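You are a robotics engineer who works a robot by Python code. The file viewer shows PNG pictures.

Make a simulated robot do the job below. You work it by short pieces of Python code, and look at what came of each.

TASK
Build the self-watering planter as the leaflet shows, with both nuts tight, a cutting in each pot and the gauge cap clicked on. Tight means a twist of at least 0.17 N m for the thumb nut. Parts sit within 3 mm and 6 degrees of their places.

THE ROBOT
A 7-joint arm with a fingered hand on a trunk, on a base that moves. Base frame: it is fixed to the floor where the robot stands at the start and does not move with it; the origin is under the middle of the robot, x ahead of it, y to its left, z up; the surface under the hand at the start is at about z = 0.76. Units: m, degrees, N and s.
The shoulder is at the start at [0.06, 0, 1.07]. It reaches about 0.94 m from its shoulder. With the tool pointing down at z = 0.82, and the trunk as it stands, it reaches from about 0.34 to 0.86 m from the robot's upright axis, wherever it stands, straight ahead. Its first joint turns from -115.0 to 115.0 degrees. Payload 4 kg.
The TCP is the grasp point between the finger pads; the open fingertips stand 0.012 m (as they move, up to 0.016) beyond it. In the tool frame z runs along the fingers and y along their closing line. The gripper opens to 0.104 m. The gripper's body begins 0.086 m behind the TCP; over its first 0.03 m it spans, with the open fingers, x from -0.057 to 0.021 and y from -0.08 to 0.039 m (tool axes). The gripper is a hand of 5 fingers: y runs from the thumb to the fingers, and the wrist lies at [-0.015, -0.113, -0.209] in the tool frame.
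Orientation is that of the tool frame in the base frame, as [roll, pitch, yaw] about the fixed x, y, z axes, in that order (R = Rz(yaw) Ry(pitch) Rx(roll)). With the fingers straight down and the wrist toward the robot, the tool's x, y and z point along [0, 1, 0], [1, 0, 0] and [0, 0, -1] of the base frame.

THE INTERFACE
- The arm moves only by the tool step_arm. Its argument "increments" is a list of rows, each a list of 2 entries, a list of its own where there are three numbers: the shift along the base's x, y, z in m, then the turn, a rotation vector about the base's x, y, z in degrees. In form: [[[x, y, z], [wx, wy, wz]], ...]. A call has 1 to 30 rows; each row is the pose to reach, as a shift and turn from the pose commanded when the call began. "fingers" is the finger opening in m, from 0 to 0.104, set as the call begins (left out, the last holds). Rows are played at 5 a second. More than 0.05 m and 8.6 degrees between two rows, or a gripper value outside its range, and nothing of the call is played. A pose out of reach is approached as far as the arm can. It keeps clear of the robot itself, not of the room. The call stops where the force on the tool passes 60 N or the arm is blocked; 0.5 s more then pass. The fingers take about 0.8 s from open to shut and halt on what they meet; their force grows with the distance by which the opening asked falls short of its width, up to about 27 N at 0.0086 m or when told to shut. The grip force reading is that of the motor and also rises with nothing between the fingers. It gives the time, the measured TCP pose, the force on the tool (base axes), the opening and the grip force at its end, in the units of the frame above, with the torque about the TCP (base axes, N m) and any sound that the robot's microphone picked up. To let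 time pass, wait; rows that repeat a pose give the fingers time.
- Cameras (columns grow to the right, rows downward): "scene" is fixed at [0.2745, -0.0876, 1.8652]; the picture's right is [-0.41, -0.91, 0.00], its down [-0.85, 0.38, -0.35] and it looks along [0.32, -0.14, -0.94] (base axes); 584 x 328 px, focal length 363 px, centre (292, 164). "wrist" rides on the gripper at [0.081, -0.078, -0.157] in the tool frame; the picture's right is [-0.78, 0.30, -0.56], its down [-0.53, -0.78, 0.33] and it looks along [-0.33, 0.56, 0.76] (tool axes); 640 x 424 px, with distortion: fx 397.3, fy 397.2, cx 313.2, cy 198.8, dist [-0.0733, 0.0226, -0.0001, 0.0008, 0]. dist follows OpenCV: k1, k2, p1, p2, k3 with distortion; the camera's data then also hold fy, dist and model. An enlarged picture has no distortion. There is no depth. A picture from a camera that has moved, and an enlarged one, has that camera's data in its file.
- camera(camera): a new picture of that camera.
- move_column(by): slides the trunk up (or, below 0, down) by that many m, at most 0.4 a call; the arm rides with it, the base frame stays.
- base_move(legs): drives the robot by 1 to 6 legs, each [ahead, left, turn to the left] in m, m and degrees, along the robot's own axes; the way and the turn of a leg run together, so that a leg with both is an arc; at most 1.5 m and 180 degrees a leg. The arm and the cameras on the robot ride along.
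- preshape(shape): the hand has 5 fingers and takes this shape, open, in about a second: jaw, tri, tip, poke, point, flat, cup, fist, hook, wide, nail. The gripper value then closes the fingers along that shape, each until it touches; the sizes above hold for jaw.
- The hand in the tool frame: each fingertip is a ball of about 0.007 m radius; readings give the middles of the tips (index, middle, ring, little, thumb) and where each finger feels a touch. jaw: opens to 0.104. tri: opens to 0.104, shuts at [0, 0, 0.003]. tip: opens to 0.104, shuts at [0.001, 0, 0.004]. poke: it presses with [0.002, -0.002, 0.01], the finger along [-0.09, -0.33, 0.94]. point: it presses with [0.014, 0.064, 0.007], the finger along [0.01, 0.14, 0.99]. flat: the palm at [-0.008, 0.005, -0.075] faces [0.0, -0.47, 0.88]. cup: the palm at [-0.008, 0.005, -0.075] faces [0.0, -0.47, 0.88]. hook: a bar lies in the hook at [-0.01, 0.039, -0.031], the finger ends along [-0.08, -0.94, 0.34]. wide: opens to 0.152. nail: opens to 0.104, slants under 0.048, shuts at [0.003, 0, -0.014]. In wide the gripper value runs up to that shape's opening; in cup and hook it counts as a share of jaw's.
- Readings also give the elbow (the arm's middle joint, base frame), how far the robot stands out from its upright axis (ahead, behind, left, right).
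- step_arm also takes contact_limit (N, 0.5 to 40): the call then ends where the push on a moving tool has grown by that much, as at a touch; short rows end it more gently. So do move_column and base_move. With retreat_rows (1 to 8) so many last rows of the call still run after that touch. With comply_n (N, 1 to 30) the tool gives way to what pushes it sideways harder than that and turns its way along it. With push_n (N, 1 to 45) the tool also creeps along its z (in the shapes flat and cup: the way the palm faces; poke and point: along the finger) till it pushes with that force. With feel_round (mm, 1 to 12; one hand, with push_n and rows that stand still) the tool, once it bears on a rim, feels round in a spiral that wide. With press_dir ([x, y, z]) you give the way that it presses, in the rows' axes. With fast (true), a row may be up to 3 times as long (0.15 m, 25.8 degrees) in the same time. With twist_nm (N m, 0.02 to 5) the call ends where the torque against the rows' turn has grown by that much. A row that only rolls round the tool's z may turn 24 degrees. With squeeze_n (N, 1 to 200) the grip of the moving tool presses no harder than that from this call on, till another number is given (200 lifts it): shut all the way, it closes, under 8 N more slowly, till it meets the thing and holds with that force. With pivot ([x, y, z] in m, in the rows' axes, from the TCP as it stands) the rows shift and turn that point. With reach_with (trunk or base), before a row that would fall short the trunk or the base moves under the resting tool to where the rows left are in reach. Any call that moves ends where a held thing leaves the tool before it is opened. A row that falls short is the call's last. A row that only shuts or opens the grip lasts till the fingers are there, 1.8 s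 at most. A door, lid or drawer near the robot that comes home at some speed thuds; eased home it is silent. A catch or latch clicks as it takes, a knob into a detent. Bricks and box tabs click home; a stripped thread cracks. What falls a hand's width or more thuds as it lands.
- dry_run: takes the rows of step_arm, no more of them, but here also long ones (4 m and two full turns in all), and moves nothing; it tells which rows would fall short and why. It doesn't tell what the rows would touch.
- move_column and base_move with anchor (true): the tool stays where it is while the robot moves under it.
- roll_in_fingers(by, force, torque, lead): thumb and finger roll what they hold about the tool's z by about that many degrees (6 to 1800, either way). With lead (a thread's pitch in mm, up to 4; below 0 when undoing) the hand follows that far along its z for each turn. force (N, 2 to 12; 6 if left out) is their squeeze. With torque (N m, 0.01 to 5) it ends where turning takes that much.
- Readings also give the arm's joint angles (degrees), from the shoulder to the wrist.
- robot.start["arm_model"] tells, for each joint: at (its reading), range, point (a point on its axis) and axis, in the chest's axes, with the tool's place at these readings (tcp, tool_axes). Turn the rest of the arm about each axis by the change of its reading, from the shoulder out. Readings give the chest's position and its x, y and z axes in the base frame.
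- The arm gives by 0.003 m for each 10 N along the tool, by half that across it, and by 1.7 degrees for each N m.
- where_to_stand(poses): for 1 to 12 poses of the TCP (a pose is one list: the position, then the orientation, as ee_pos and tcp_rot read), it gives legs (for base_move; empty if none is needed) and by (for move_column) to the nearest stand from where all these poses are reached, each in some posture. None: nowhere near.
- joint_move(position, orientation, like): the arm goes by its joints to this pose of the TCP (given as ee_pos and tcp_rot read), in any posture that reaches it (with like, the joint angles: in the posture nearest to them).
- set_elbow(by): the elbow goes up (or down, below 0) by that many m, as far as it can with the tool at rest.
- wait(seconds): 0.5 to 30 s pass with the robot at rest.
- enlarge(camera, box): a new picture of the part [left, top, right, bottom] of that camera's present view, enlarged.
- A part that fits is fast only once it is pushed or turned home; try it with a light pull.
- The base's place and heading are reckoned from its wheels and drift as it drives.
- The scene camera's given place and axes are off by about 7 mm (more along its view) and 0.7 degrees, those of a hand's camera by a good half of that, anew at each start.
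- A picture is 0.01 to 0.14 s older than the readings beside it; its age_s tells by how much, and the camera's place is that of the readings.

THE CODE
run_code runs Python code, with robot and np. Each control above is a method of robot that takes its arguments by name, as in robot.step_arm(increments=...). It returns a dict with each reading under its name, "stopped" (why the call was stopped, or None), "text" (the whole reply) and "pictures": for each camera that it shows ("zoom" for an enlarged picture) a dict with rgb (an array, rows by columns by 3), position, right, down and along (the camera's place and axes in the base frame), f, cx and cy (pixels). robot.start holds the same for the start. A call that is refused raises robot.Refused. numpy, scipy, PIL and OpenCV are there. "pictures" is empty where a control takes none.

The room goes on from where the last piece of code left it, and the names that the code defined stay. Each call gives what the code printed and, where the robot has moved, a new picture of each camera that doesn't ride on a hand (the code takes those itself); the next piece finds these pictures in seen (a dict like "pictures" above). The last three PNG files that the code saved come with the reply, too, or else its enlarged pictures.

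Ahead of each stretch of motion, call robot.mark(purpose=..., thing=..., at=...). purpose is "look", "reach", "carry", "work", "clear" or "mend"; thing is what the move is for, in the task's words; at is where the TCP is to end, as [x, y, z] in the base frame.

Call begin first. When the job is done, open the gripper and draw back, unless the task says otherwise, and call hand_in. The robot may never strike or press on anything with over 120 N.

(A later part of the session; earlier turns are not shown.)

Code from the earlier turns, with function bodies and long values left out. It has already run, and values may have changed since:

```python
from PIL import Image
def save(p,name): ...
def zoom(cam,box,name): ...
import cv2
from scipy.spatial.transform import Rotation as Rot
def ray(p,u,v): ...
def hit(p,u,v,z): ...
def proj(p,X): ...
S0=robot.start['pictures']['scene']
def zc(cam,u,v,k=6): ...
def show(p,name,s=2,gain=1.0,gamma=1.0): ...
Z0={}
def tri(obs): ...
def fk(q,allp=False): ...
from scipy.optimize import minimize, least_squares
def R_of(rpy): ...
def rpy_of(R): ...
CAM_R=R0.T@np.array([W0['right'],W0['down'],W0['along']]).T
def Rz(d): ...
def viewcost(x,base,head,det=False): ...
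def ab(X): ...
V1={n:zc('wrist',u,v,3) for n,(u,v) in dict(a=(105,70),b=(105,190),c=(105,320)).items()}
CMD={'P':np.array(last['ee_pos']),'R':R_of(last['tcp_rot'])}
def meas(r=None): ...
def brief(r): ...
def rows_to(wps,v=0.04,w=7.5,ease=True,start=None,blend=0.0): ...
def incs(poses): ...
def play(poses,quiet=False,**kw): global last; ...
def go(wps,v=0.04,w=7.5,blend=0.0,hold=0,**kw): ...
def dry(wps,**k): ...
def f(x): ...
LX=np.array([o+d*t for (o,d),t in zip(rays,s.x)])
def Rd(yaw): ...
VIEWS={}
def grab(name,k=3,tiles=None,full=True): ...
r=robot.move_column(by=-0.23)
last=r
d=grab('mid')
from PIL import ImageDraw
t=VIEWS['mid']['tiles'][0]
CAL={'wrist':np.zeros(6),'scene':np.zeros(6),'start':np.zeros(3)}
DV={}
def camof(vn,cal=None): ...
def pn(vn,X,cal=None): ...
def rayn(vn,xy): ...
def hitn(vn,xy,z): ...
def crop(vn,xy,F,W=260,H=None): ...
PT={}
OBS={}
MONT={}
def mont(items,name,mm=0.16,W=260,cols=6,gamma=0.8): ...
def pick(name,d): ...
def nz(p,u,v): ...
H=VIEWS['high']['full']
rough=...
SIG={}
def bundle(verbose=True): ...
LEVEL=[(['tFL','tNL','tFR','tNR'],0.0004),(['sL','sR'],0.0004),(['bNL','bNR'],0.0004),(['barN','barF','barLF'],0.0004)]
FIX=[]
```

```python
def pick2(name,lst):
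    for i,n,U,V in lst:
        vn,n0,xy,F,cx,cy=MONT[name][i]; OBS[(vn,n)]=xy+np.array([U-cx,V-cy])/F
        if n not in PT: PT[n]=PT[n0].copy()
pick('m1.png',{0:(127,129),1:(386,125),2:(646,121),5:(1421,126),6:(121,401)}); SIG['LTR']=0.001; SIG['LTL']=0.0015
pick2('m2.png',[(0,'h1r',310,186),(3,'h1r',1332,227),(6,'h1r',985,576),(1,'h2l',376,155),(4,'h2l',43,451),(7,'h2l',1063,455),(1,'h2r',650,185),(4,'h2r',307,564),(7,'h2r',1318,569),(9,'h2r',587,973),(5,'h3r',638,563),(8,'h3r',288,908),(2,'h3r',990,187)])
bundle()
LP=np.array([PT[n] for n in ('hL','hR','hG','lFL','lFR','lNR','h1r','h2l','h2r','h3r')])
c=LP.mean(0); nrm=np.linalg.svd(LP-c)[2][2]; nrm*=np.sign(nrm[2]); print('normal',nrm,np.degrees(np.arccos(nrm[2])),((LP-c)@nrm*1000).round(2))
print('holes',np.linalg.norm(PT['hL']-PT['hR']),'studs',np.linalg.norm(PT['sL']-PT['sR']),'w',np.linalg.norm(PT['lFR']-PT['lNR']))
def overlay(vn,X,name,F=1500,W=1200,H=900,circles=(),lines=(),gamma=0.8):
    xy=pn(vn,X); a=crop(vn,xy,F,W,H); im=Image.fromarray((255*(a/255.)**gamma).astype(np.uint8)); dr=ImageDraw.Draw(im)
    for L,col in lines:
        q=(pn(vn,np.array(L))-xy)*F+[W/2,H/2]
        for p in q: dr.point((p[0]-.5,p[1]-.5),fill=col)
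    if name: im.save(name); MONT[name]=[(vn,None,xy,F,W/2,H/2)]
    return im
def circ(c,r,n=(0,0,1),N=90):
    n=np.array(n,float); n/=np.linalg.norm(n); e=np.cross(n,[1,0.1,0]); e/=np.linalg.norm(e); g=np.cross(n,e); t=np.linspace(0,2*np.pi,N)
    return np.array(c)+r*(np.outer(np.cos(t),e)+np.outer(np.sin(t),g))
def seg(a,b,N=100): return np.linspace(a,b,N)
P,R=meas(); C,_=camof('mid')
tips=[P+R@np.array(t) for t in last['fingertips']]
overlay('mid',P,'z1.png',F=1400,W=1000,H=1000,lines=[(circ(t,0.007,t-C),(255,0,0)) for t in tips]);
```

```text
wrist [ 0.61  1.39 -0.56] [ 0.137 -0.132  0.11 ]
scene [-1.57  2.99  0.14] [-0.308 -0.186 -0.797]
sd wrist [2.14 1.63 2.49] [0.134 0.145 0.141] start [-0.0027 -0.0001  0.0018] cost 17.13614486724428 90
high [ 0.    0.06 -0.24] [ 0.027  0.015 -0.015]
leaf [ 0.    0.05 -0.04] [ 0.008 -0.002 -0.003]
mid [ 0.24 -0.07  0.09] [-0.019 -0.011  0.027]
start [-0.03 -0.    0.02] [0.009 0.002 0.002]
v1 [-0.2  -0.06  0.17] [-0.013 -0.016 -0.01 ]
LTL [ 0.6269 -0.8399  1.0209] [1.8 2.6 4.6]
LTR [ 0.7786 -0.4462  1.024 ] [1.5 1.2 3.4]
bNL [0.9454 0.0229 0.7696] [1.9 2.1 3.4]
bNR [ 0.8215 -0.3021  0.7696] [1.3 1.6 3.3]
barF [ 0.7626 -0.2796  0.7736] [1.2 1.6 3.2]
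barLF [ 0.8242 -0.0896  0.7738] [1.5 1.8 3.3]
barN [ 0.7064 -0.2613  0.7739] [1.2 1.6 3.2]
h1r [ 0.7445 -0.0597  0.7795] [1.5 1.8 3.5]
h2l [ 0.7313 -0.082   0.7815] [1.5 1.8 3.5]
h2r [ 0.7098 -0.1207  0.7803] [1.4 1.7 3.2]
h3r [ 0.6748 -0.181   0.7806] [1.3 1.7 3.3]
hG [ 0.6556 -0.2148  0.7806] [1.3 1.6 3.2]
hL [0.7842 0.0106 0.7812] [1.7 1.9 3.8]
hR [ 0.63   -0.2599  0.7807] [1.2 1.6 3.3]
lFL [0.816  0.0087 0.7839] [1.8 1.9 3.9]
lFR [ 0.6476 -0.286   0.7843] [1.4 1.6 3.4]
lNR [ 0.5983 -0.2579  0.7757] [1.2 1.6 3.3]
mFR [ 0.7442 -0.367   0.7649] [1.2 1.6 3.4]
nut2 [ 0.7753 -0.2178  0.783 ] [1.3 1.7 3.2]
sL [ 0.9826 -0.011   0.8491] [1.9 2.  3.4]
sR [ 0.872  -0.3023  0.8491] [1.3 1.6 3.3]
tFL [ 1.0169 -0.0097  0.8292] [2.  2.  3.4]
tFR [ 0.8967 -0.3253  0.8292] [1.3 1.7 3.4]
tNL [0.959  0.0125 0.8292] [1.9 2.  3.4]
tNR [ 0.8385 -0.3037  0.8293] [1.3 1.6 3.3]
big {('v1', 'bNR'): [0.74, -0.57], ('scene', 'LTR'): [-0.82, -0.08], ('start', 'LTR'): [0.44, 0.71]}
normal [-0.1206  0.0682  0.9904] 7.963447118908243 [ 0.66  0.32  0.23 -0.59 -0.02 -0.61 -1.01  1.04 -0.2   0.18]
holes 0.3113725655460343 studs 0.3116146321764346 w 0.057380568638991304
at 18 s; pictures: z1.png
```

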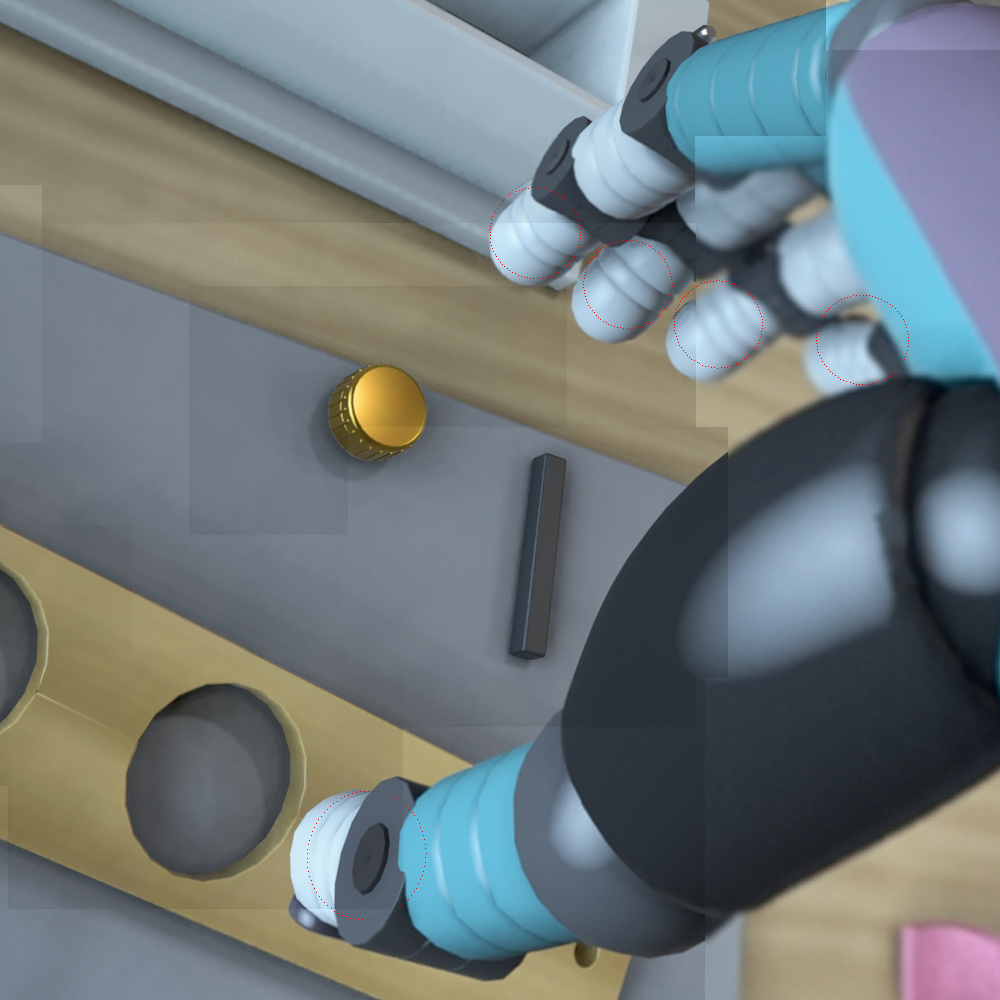

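```python
def trin(obs):
    A=np.zeros((3,3));b=np.zeros(3);rs=[]
    for vn,xy in obs:
        o,d=rayn(vn,xy); M=np.eye(3)-np.outer(d,d); A+=M; b+=M@o; rs.append((o,M))
    X=np.linalg.solve(A,b)
    return X,[round(float(np.linalg.norm(M@(X-o)))*1000,2) for o,M in rs]
for n,a,b in [('c1',(178,402),('w_pl',556,5)),('c2',(711,351),('w_pl',958,460)),('c3',(1238,308),('w_cut',755,401))]:
    OBS[('scene',n)]=nz(Z0['cut'],a[0]/2.5,a[1]/2.5); OBS[('start',n)]=nz(Z0[b[0]],b[1]/2,b[2]/2)
    X,e=trin([('scene',OBS[('scene',n)]),('start',OBS[('start',n)])]); PT[n]=X; print(n,X,ab(X),e)
OBS[('v1','c3')]=nz(V1['b'],37,308); print(trin([(v,OBS[(v,'c3')]) for v in ('scene','start','v1')]))
u=PT['hL']-PT['hR']; u[2]=0; u/=np.linalg.norm(u); zt=-(nrm-(nrm@u)*u); zt/=np.linalg.norm(zt)
RG=np.array([u,np.cross(zt,u),zt]).T; print(rpy_of(RG))
lidC=(PT['hL']+PT['hR'])/2; lidC[2]=0.7806
PG=lidC+0.022*u+RG@[0,0.001,-0.001]; print(PG,ab(PG))
for q in ([0,-0.068,-0.06],[0.02,-0.08,-0.086],[0.02,-0.08,-0.116],[0,-0.1,-0.14],[0.081,-0.09,-0.14]):
    X=PG+RG@q; print(q,ab(X),[round(np.linalg.norm((X-PT[c])[:2]),3) for c in ('c1','c2')])
```

```text
c1 [ 0.5983 -0.0469  0.876 ] [0.5812 0.1495 0.876 ] [0.25, 0.25]
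c2 [ 0.5671 -0.1422  0.8776] [0.5825 0.0492 0.8776] [0.35, 0.35]
c3 [ 0.5355 -0.2374  0.8777] [ 0.5835 -0.0511  0.8777] [0.07, 0.07]
(array([ 0.5356, -0.2373,  0.8777]), [0.12, 0.21, 0.32])
[172.0366   0.      60.3134]
[ 0.7187 -0.1059  0.7817] [0.7142 0.1326 0.7817]
[0, -0.068, -0.06] [0.6399 0.1468 0.8317] [np.float64(0.059), np.float64(0.113)]
[0.02, -0.08, -0.086] [0.6284 0.1693 0.8558] [np.float64(0.051), np.float64(0.129)]
[0.02, -0.08, -0.116] [0.6243 0.1701 0.8855] [np.float64(0.048), np.float64(0.128)]
[0, -0.1, -0.14] [0.5979 0.1548 0.9065] [np.float64(0.018), np.float64(0.107)]
[0.081, -0.09, -0.14] [0.6228 0.2325 0.9079] [np.float64(0.093), np.float64(0.188)]
at 18 s; pictures: none, as the robot has not moved
```

```python
robot.mark(purpose='reach',thing='lid',at=PG.tolist())
r=go([(PG-0.025*zt,RG)],v=0.03,fingers=0.068,hold=1)
print(r['fingertips'])
d=grab('lidhover',k=3)
P,R=meas(); C,_=camof('lidhover')
tips=[P+R@np.array(t) for t in last['fingertips']]
yl_=RG[:,1]
def lidlines(c,Rl,col=(255,0,0)):
    x,y,z=Rl.T; L=[(seg(c+0.17*x+s*0.0288*y,c-0.17*x+s*0.0288*y,300),col) for s in (-1,1)]
    for s,rr in ((0.1557,0.004),(-0.1557,0.004),(0.0975,0.0215),(0.0275,0.0215),(-0.0425,0.0215),(-0.104,0.0095)): L.append((circ(c+s*x,rr,z),col))
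    return L
overlay('lidhover',PG+0.03*u,'z1.png',F=1200,W=1400,H=1000,lines=lidlines(lidC,RG)+[(circ(t,0.007,t-C),(0,255,0)) for t in tips]+[(circ(t+0.025*zt,0.007,zt),(255,255,0)) for t in tips]);
```

```text
time_s=19.4 | stopped=None | ee_pos=[0.7147, -0.1053, 0.8059] | tcp_rot=[171.9, 0.2, 60.1] | contact_force=[0.6, -0.2, -0.4] | wrist_torque=[-0.01, 0.0, 0.0] | grip_width=0.0677 | grip_force=0.0 | joint angles=[-62.6, 78.0, -51.3, 117.3, -16.4, -31.3, 84.4] {"joints allow a turn about the tool's z of": [190.0, -180.0]}
[[0.0069, 0.041, 0.0037], [-0.0109, 0.0407, 0.004], [-0.0267, 0.0419, -0.0001], [-0.0422, 0.0442, -0.0124], [-0.0003, -0.0425, 0.0035]]
at 19 s; pictures: scene, z1.png
```

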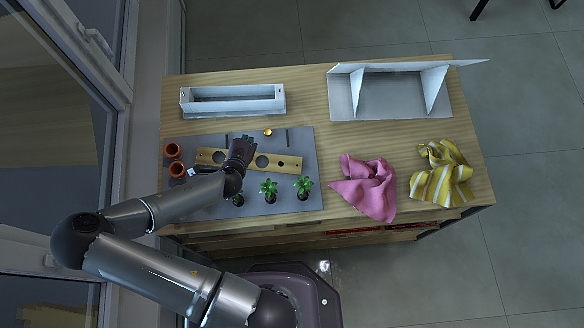

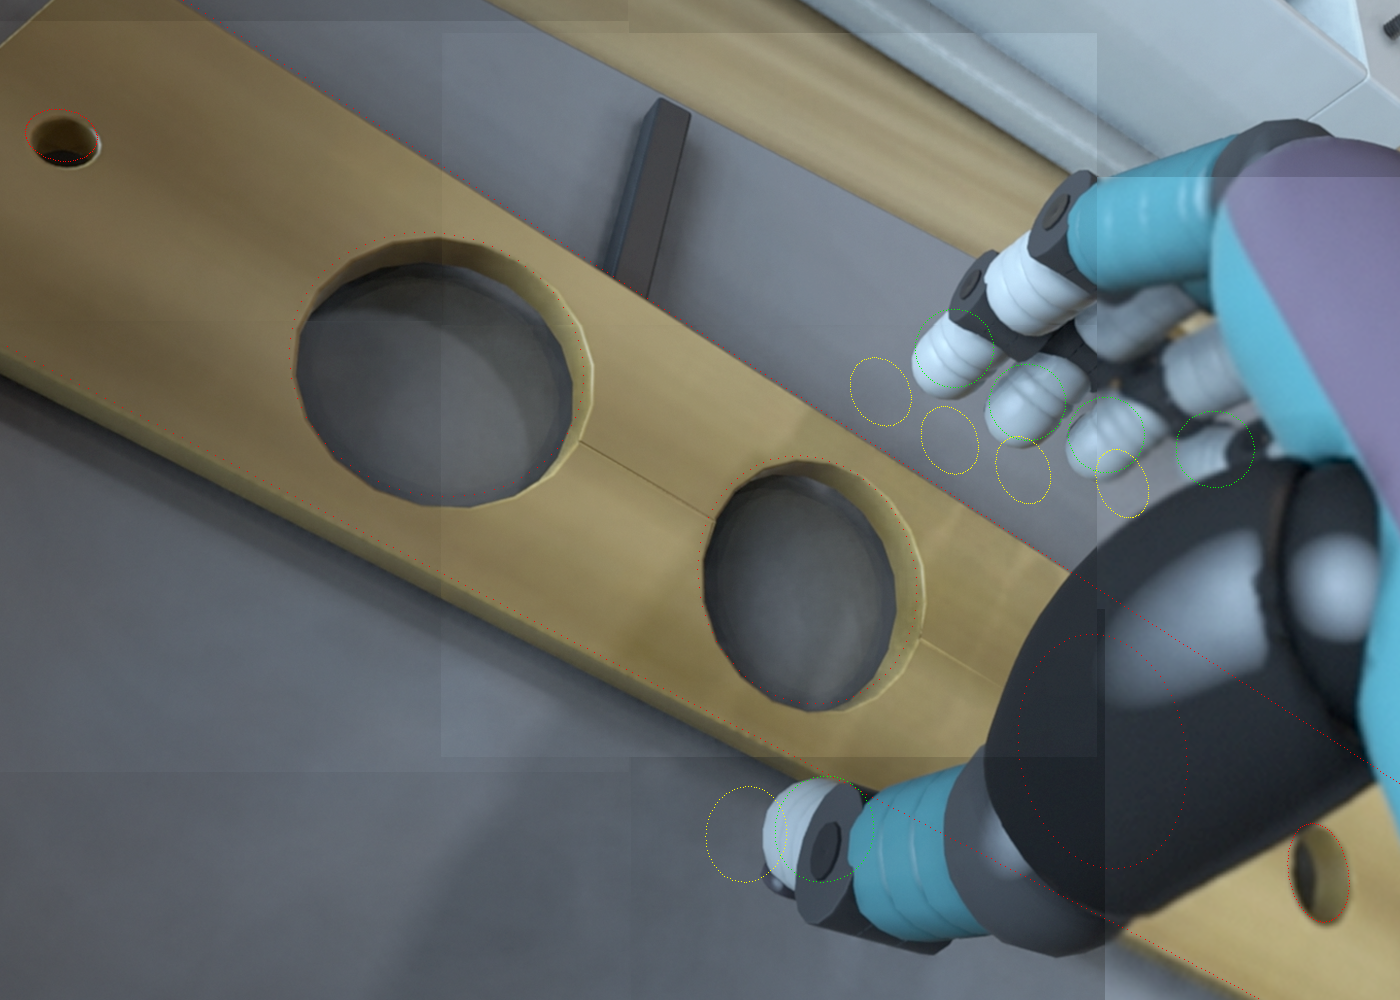

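```python
pick2('z1.png',[(0,'hL',65,141),(0,'h1r',580,441),(0,'h2l',714,519),(0,'h2r',920,637),(0,'hG',1320,875),(0,'barLF',675,106)])
bundle(False)
lidC=(PT['hL']+PT['hR'])/2; print(lidC,PT['h2l'],PT['lNR'],PT['lFR'])
PG=lidC+0.022*u+RG@[0,0.0008,-0.001]; print(PG)
ps=rows_to([(PG-0.005*zt,RG)],v=0.005,ease=False)+[(PG+k*0.001*zt,RG) for k in (-3.5,-2,-1,0,1,2,2.5,2.5)]
r=play(ps,contact_limit=2.5); print(r['text'])
```

```text
wrist [ 0.24  1.56 -0.34] [ 0.129 -0.11   0.062]
scene [-2.52  2.86  0.7 ] [-0.329 -0.128 -0.838]
sd wrist [1.97 1.51 2.32] [0.117 0.109 0.119] start [-0.0026 -0.0003  0.0018] cost 20.13649087439798 107
big {('v1', 'bNR'): [0.73, -0.6], ('scene', 'LTR'): [-0.78, -0.09]}
[ 0.7067 -0.1247  0.7802] [ 0.7309 -0.0822  0.7807] [ 0.598  -0.2581  0.7756] [ 0.6473 -0.2861  0.7841]
[ 0.7182 -0.1059  0.7813]
time_s=21.5 | stopped=stopped in row 8: the force on the tool changed by as much as was asked; the commanded pose now lies on the row's line, as far along as the tool got | ee_pos=[0.718, -0.1062, 0.7867] | tcp_rot=[172.2, 0.3, 60.1] | contact_force=[0.0, -0.7, 1.0] | wrist_torque=[-0.01, -0.02, 0.01] | grip_width=0.0676 | grip_force=0.2 | joint angles=[-61.7, 81.3, -49.9, 114.9, -13.8, -31.6, 84.0] {"joints allow a turn about the tool's z of": [190.0, -160.0], 'stopped in row 8': "the force on the tool changed by as much as was asked; the commanded pose now lies on the row's line, as far along as the tool got"}
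time_s: 21.5
ee_pos: [0.718, -0.1062, 0.7867]
tcp_rot: [172.2, 0.3, 60.1]
contact_force: [0.0, -0.7, 1.0]
wrist_torque: [-0.01, -0.02, 0.01]
grip_width: 0.0676
grip_force: 0.2
shape: jaw
fingertips: [[0.0069, 0.041, 0.0037], [-0.0109, 0.0407, 0.004], [-0.0267, 0.0419, -0.0001], [-0.0422, 0.0442, -0.0124], [-0.0003, -0.0425, 0.0035]]
joint angles: [-61.7, 81.3, -49.9, 114.9, -13.8, -31.6, 84.0]
elbow: [0.5087, 0.2094, 1.2014]
joints allow a turn about the tool's z of: [190.0, -160.0]
trunk travel left (down, up): [-0.73, 0.26]
robot x, y, heading: [0.1945, -0.0074, -19.3]
stands out: [0.59, 0.276, 0.39, 0.276]
chest position: [0.1978, -0.0072, 1.1496]
chest axes: [[0.9456, -0.3252, -0.0013], [0.3252, 0.9456, -0.0017], [0.0018, 0.0012, 1.0]]
stopped in row 8: the force on the tool changed by as much as was asked; the commanded pose now lies on the row's line, as far along as the tool got
at 22 s; pictures: scene
```

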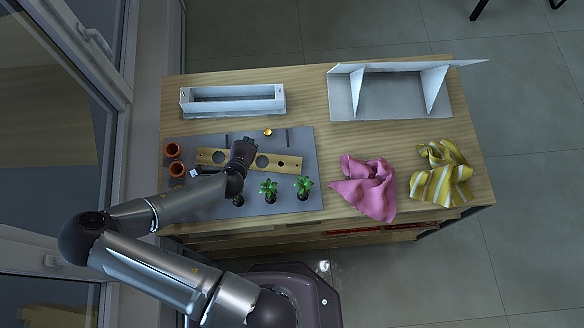

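```python
d=grab('lidtouch',k=3)
P,R=meas(); C,_=camof('lidtouch')
tips=[P+R@np.array(t) for t in last['fingertips']]
for t in (tips[0],tips[1],tips[4]):
    q=proj(d['full'],t); d['tiles'].append(zc('wrist',q[0],q[1],6))
print(np.array(tips))
overlay('lidtouch',PG+0.01*u,'z1.png',F=1600,W=1300,H=1100,lines=lidlines(lidC,RG)+[(circ(t,0.007,t-C),(0,255,0)) for t in tips]);
show(zc('scene',243,155),'z2.png',2.5,gamma=0.7)
```

```text
[[ 0.7571 -0.1207  0.7886]
 [ 0.748  -0.136   0.7883]
 [ 0.7407 -0.15    0.7926]
 [ 0.7335 -0.1637  0.8052]
 [ 0.6817 -0.0857  0.7775]]
at 22 s; pictures: z1.png, z2.png
```

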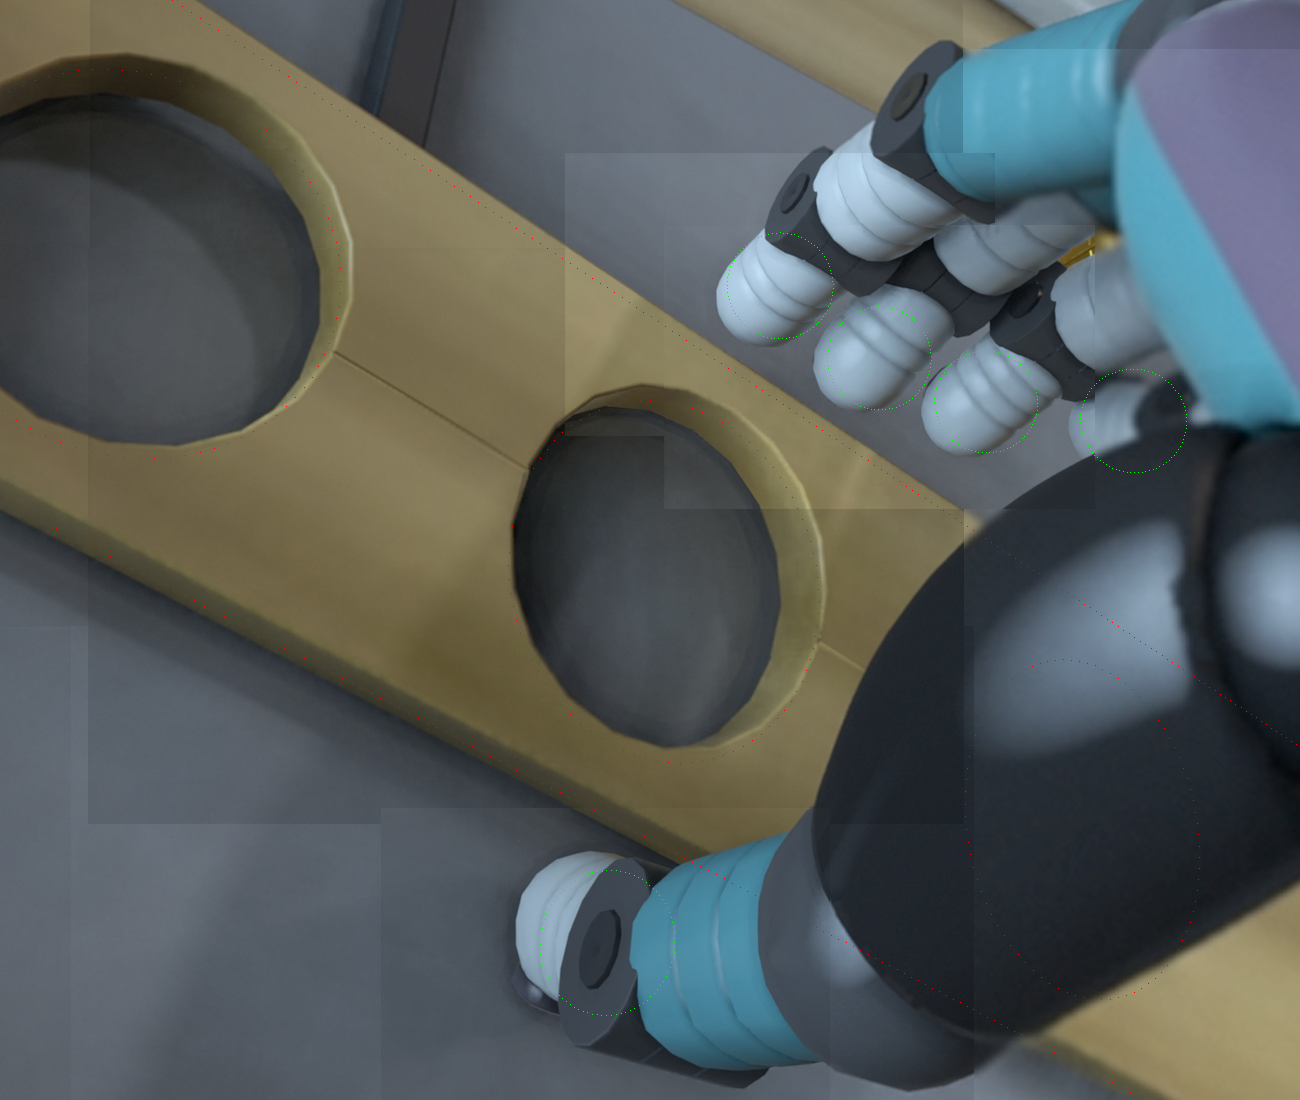

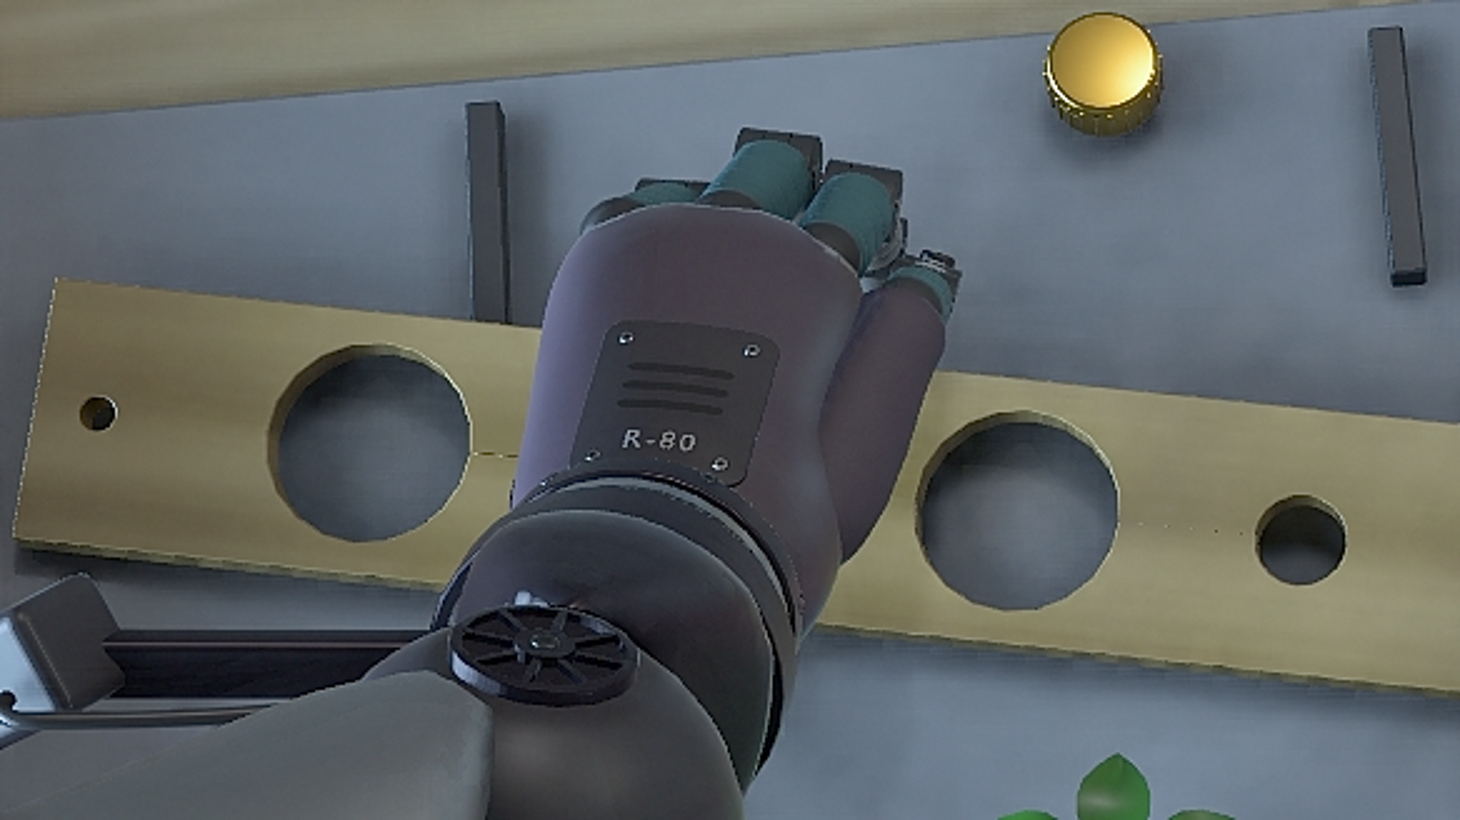

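```python
def Rx_(d): return Rot.from_euler('x',d,degrees=True).as_matrix()
def Ry_(d): return Rot.from_euler('y',d,degrees=True).as_matrix()
piv=np.array([0,-0.040,0.006]); P,R=CMD['P'],CMD['R']
ps=[]
for a in (1.5,3,3,3,3):
    R2=R@Rx_(a); ps.append((P+R@piv-R2@piv,R2))
r=play(ps,push_n=2.5)
r=play([(CMD['P'],CMD['R'])]*2,fingers=0.0,squeeze_n=15); print(r['text'])
d=grab('lidgrip',k=3)
P,R=meas(); C,_=camof('lidgrip')
tips=[P+R@np.array(t) for t in last['fingertips']]
overlay('lidgrip',PG+0.03*u,'z1.png',F=1200,W=1400,H=1000,lines=lidlines(lidC,RG)+[(circ(t,0.007,t-C),(0,255,0)) for t in tips]);
```

```text
time_s=23.1 | stopped=None | ee_pos=[0.7183, -0.1061, 0.7836] | tcp_rot=[175.4, 0.2, 60.2] | contact_force=[1.5, 0.2, 2.4] | wrist_torque=[0.04, 0.07, 0.05] | grip_width=0.0681 | grip_force=0.1 | joint angles=[-58.2, 78.1, -48.1, 113.5, -19.4, -29.4, 84.3] {'mean force': [0.22, 0.02, 1.37], 'touch': [None, None, None, None, [0.0043, -0.0476, 0.0114]], "joints allow a turn about the tool's z of": [180.0, -180.0]}
time_s=24.6 | stopped=None | ee_pos=[0.7184, -0.1057, 0.7824] | tcp_rot=[175.4, 0.2, 60.1] | contact_force=[-1.9, 0.3, 2.5] | wrist_torque=[0.06, 0.1, -0.01] | grip_width=0.0508 | grip_force=15.2 | joint angles=[-58.2, 78.1, -48.0, 113.6, -19.5, -29.6, 84.2] {'mean force': [-0.55, 0.45, 1.96], 'touch': [[0.0063, 0.0276, 0.0046], [-0.0116, 0.0272, 0.004], [-0.0285, 0.0275, -0.0007], None, [0.0013, -0.0331, 0.0043]], "joints allow a turn about the tool's z of": [180.0, -180.0]}
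time_s: 24.6
ee_pos: [0.7184, -0.1057, 0.7824]
tcp_rot: [175.4, 0.2, 60.1]
contact_force: [-1.9, 0.3, 2.5]
mean force: [-0.55, 0.45, 1.96]
wrist_torque: [0.06, 0.1, -0.01]
grip_width: 0.0508
grip_force: 15.2
shape: jaw
fingertips: [[0.0063, 0.0307, 0.0041], [-0.0109, 0.0316, 0.0042], [-0.0287, 0.0319, 0.0003], [-0.0421, 0.0282, -0.0123], [-0.0006, -0.0366, 0.0028]]
touch: [[0.0063, 0.0276, 0.0046], [-0.0116, 0.0272, 0.004], [-0.0285, 0.0275, -0.0007], -, [0.0013, -0.0331, 0.0043]]
joint angles: [-58.2, 78.1, -48.0, 113.6, -19.5, -29.6, 84.2]
elbow: [0.5176, 0.1914, 1.2227]
joints allow a turn about the tool's z of: [180.0, -180.0]
trunk travel left (down, up): [-0.73, 0.26]
robot x, y, heading: [0.1945, -0.0074, -19.3]
stands out: [0.587, 0.276, 0.378, 0.276]
chest position: [0.1976, -0.0072, 1.1497]
chest axes: [[0.9457, -0.3251, -0.0011], [0.3251, 0.9457, -0.0017], [0.0016, 0.0012, 1.0]]
at 25 s; pictures: scene, z1.png
```

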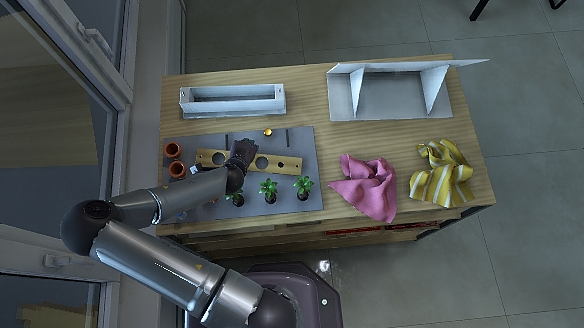

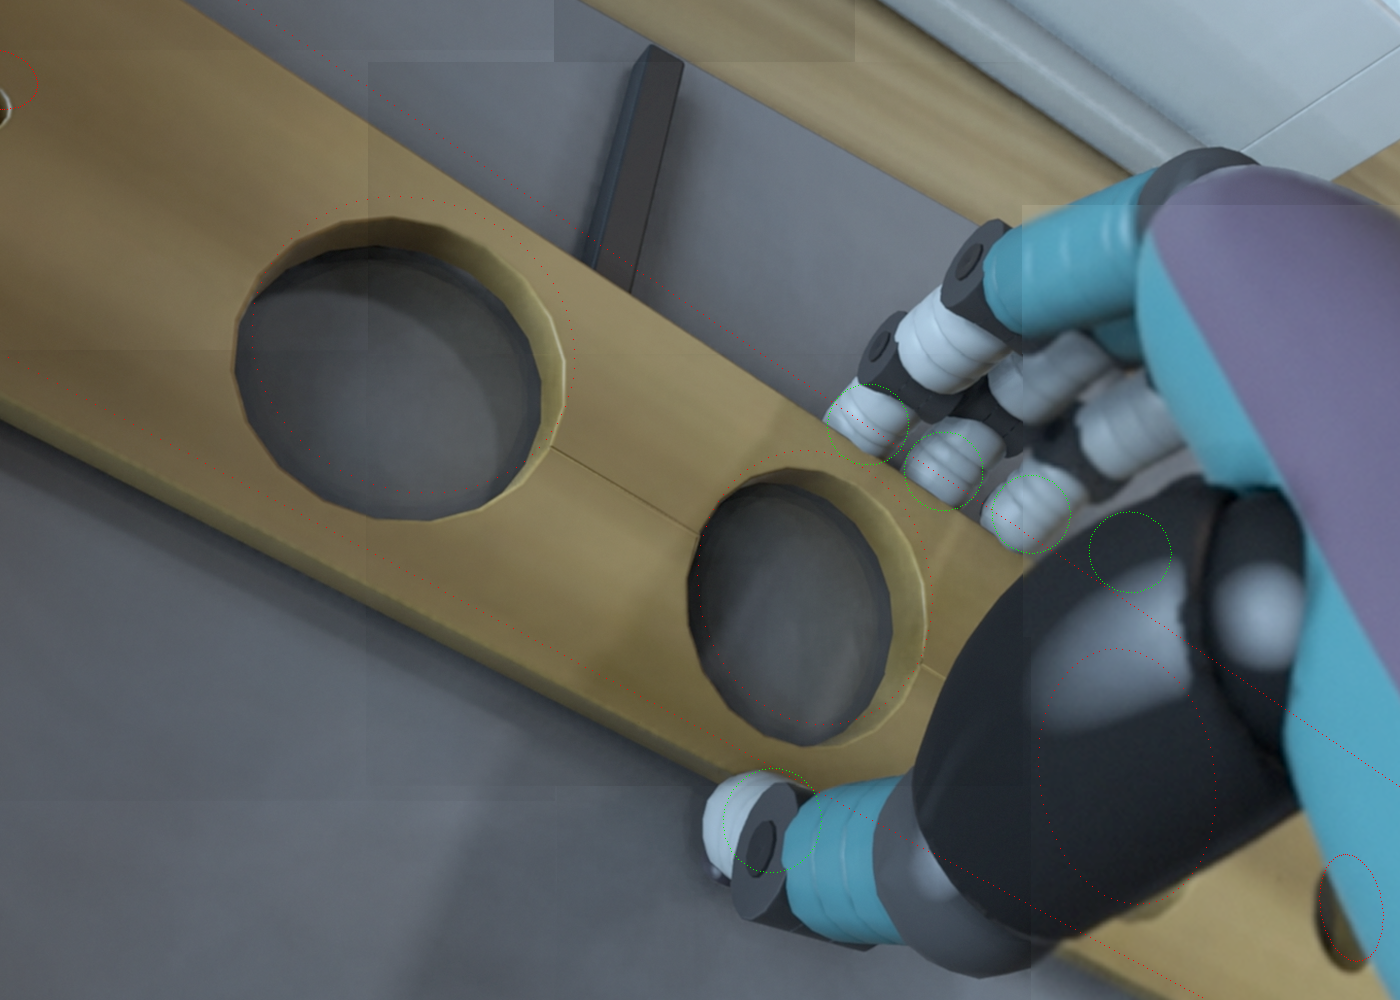

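```python
robot.mark(purpose='carry',thing='lid',at=[0.935,-0.136,0.84])
P,R=CMD['P'],CMD['R']
ps=[(P+[0,0,z],R) for z in (0.003,0.008,0.016,0.028,0.045,0.062,0.076,0.085,0.088,0.088)]
r=play(ps); print(r['fingertips'],r.get('touch'))
d=grab('lidup',k=3)
d['tiles'].append(zc('wrist',53,100,6))
P,R=meas()
overlay('lidup',P+R@[0.05,0,0],'z1.png',F=1200,W=1500,H=1000,lines=lidlines(P+R@[-0.022,-0.003,0.001],R@Rx_(-3)));
show(zc('scene',250,145,4),'z2.png',2.5,gamma=0.7)
```

```text
time_s=27.3 | stopped=None | ee_pos=[0.7193, -0.1062, 0.8711] | tcp_rot=[175.2, 0.2, 60.1] | contact_force=[-0.9, -0.3, -1.5] | wrist_torque=[0.02, -0.02, 0.02] | grip_width=0.0497 | grip_force=14.8 | joint angles=[-58.0, 60.5, -51.1, 119.1, -31.6, -23.0, 82.9] {'touch': [[0.0059, 0.0269, 0.0038], [-0.0106, 0.027, 0.0039], [-0.0305, 0.0274, 0.0068], None, [0.0, -0.0303, 0.0026]], "joints allow a turn about the tool's z of": [190.0, -360.0]}
[[0.0063, 0.0314, 0.0045], [-0.0109, 0.0316, 0.0042], [-0.0273, 0.0281, -0.0005], [-0.0421, 0.0282, -0.0123], [-0.0006, -0.0366, 0.0028]] [[0.0059, 0.0269, 0.0038], [-0.0106, 0.027, 0.0039], [-0.0305, 0.0274, 0.0068], None, [0.0, -0.0303, 0.0026]]
at 27 s; pictures: scene, z1.png, z2.png
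```

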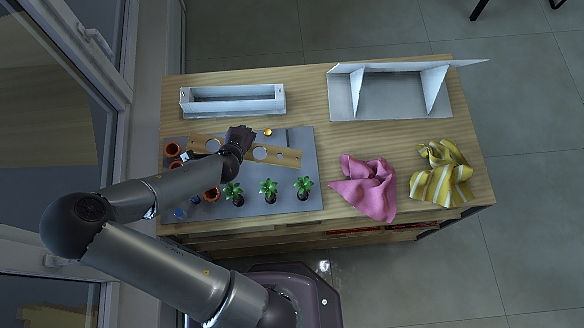

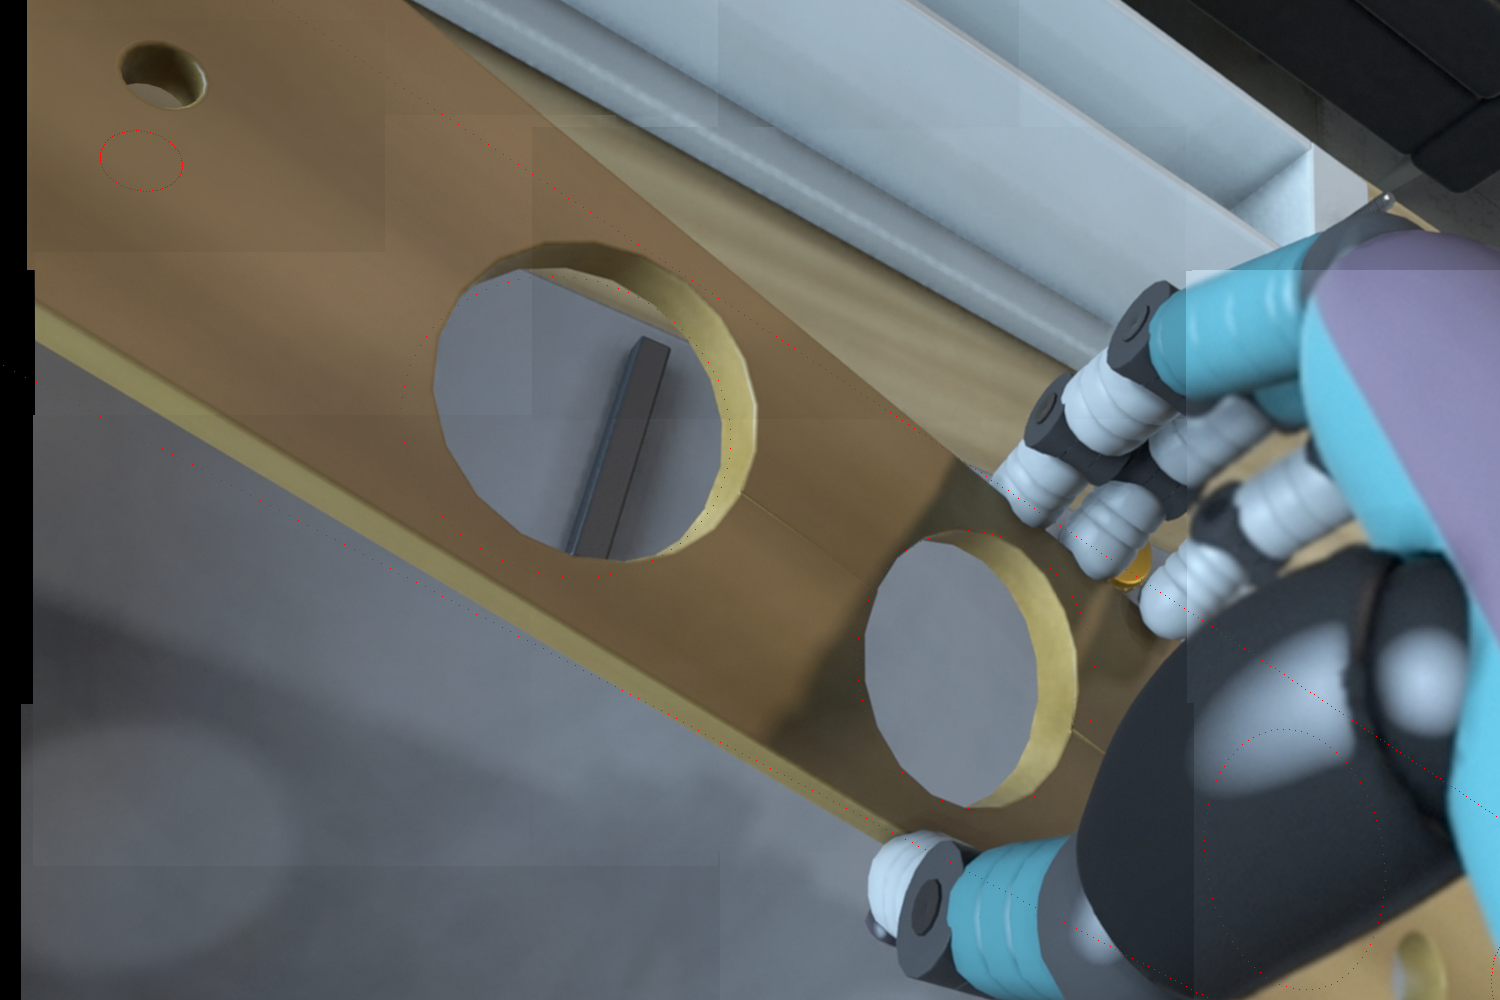

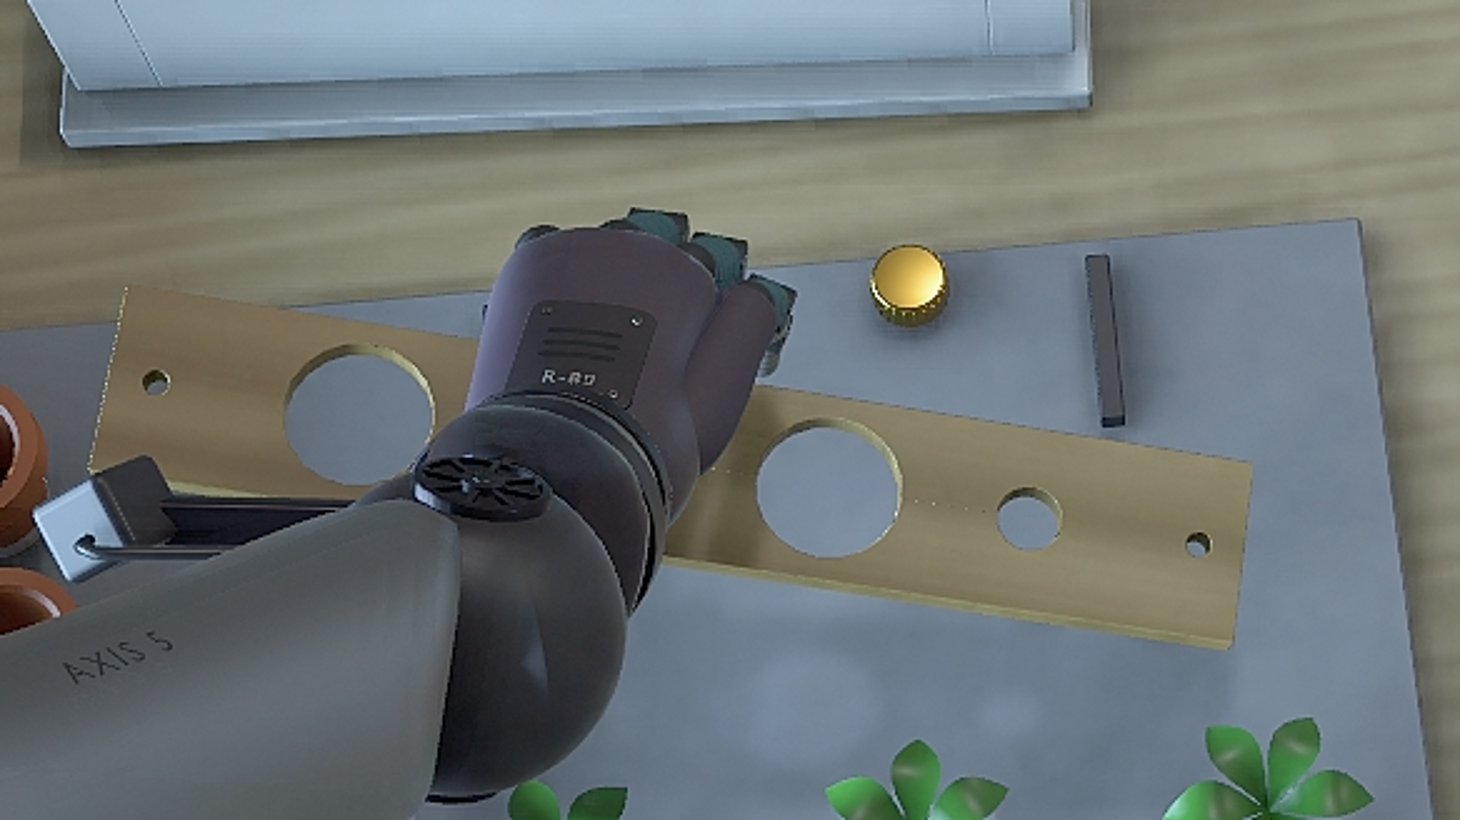

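```python
LM={}
for n in ('hL','hR','hG','h1r','h2l','h2r','h3r','lFL','lFR','lNR'):
    q=RG.T@(PT[n]-lidC); print(n,(q*1000).round(1)); LM[n]=np.array([q[0],0 if n[0]=='h' else np.sign(q[1])*0.0288,0])
def sgrab(name,pts,k=6):
    d={'full':robot.camera(camera='scene')['pictures']['scene'],'tiles':[]}; VIEWS[name]=d
    for X in pts:
        xy=pn(name,X); p=d['full']; d['tiles'].append(zc('scene',p['cx']+p['f']*xy[0],p['cy']+p['f']*xy[1],k))
    return d
def wtiles(name,pts,k=6):
    d=VIEWS[name]
    for X in pts:
        q=proj(d['full'],X); d['tiles'].append(zc('wrist',q[0],q[1],k))
sgrab('scene1',[P+R@[0.1,0,0],P+R@[-0.13,0,0.02]])
def fitpose(obs,model,c0,R0_):
    def res(x):
        Rr=Rot.from_rotvec(x[3:]).as_matrix()@R0_; out=[]
        for vn,n,xy in obs:
            C,Rc=camof(vn); k=(x[:3]+Rr@model[n]-C)@Rc; out+=list((k[:2]/k[2]-xy)*k[2]*1000)
        return np.array(out)
    s=least_squares(res,np.r_[c0,0,0,0],x_scale=0.001); print('res mm',s.fun.round(2))
    return s.x[:3],Rot.from_rotvec(s.x[3:]).as_matrix()@R0_
def got(name,lst):
    out=[]
    for i,n,U,V in lst:
        vn,n0,xy,F,cx,cy=MONT[name][i]; out.append((vn,n,xy+np.array([U-cx,V-cy])/F))
    return out
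ob=got('z1.png',[(0,'hL',163,74),(0,'h1r',741,491),(0,'h2r',1072,730)])
zs=zc('scene',250,145,4)
ob+=[('scene1',n,nz(zs,U/2.5,V/2.5)) for n,U,V in [('hL',155,382),('hR',1198,545),('hG',1029,518),('lFR',1253,463),('lFL',126,286),('lNR',1232,642)]]
cl,Rl=fitpose(ob,LM,P+R@[-0.022,0,0],R)
print(R.T@(cl-P),np.degrees(Rot.from_matrix(R.T@Rl).as_rotvec()),rpy_of(Rl))
overlay('lidup',P+R@[0.05,0,0],'z1.png',F=1200,W=1500,H=1000,lines=lidlines(cl,Rl));
overlay('scene1',cl,'z2.png',F=4000,W=1500,H=600,lines=lidlines(cl,Rl));
```

```text
hL [155.7  -0.    0.3]
hR [-155.7    0.    -0.3]
hG [-103.8   -0.    -0. ]
h1r [74.7  0.   0.1]
h2l [48.9 -0.  -0.5]
h2r [4.6 0.3 0. ]
h3r [-65.1  -0.1  -0.2]
lFL [169.6  28.6   0.7]
lFR [-169.6   28.6    0. ]
lNR [-169.7  -28.8    0.6]
res mm [-0.38  0.34 -0.14  0.57  0.16  0.8   0.08 -0.46 -0.26 -0.23 -0.29 -0.11 -0.39  0.11  0.32 -0.74  0.24 -0.35]
[-0.0213 -0.0028  0.0072] [3.8729 8.9388 0.0112] [179.0481  -8.7264  60.538 ]
at 27 s; pictures: z1.png, z2.png
```

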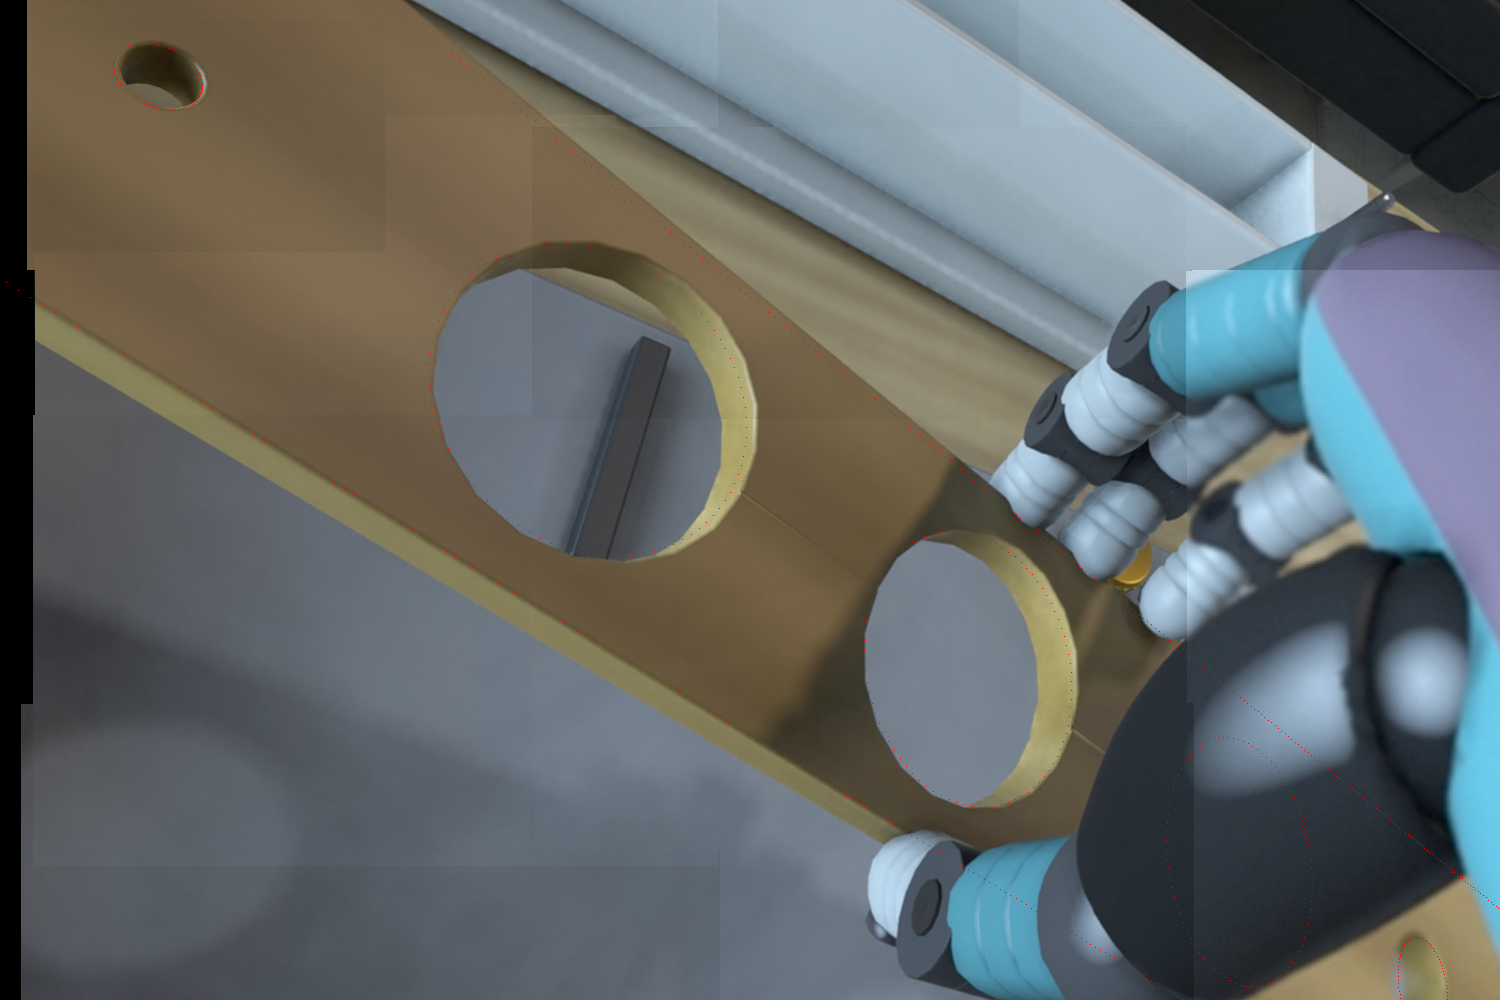

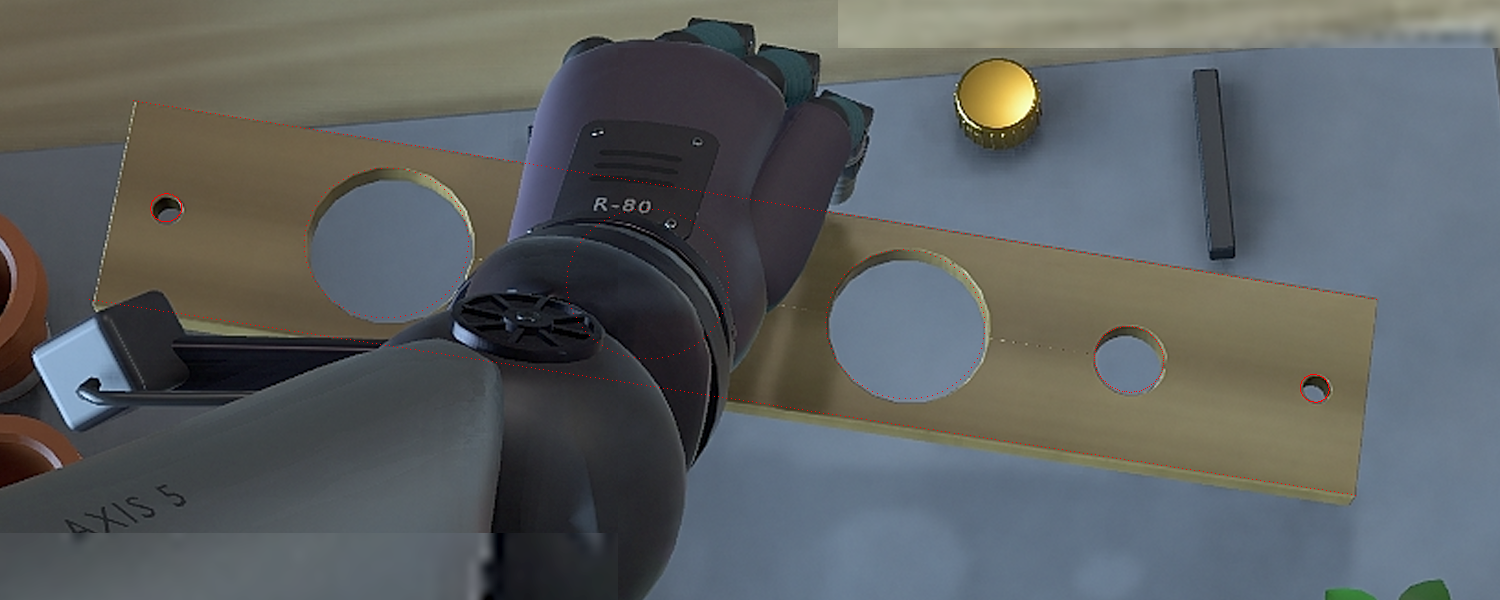

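```python
for vn,d in VIEWS.items():
    if 'pose' not in d: continue
    Pp,Rp=d['pose']; p=d['full']; Rc=np.array([p['right'],p['down'],p['along']]).T
    print(vn,(Rp.T@(p['position']-Pp)*1000).round(1),np.degrees(Rot.from_matrix((Rp.T@Rc)@CAM_R.T).as_rotvec()).round(2))
for i in range(3):
    p=robot.camera(camera='wrist')['pictures']['wrist']; print(p['position'],p['along'])
```

```text
start [  81.   -78.7 -155.4] [-0. -0. -0.]
v1 [  82.1  -78.4 -154. ] [-0.08  0.13 -0.19]
leaf [  80.3  -76.4 -156.7] [ 0.01  0.05 -0.18]
high [  81.1  -79.2 -155.3] [ 0.01 -0.02 -0.19]
mid [  81.   -78.5 -156. ] [ 0.04 -0.01 -0.16]
lidhover [  81.4  -79.6 -157.5] [-0.06 -0.03 -0.32]
lidtouch [  81.2  -77.1 -155. ] [-0.18  0.15 -0.15]
lidgrip [  81.4  -79.  -156.1] [-0.12 -0.06 -0.27]
lidup [  81.4  -77.4 -156.3] [-0.06  0.12 -0.07]
[0.682  0.0098 1.0201] [ 0.3683 -0.5985 -0.7115]
[0.682  0.0098 1.0201] [ 0.3683 -0.5985 -0.7115]
[0.682  0.0098 1.0201] [ 0.3683 -0.5985 -0.7115]
at 27 s; pictures: none, as the robot has not moved
```

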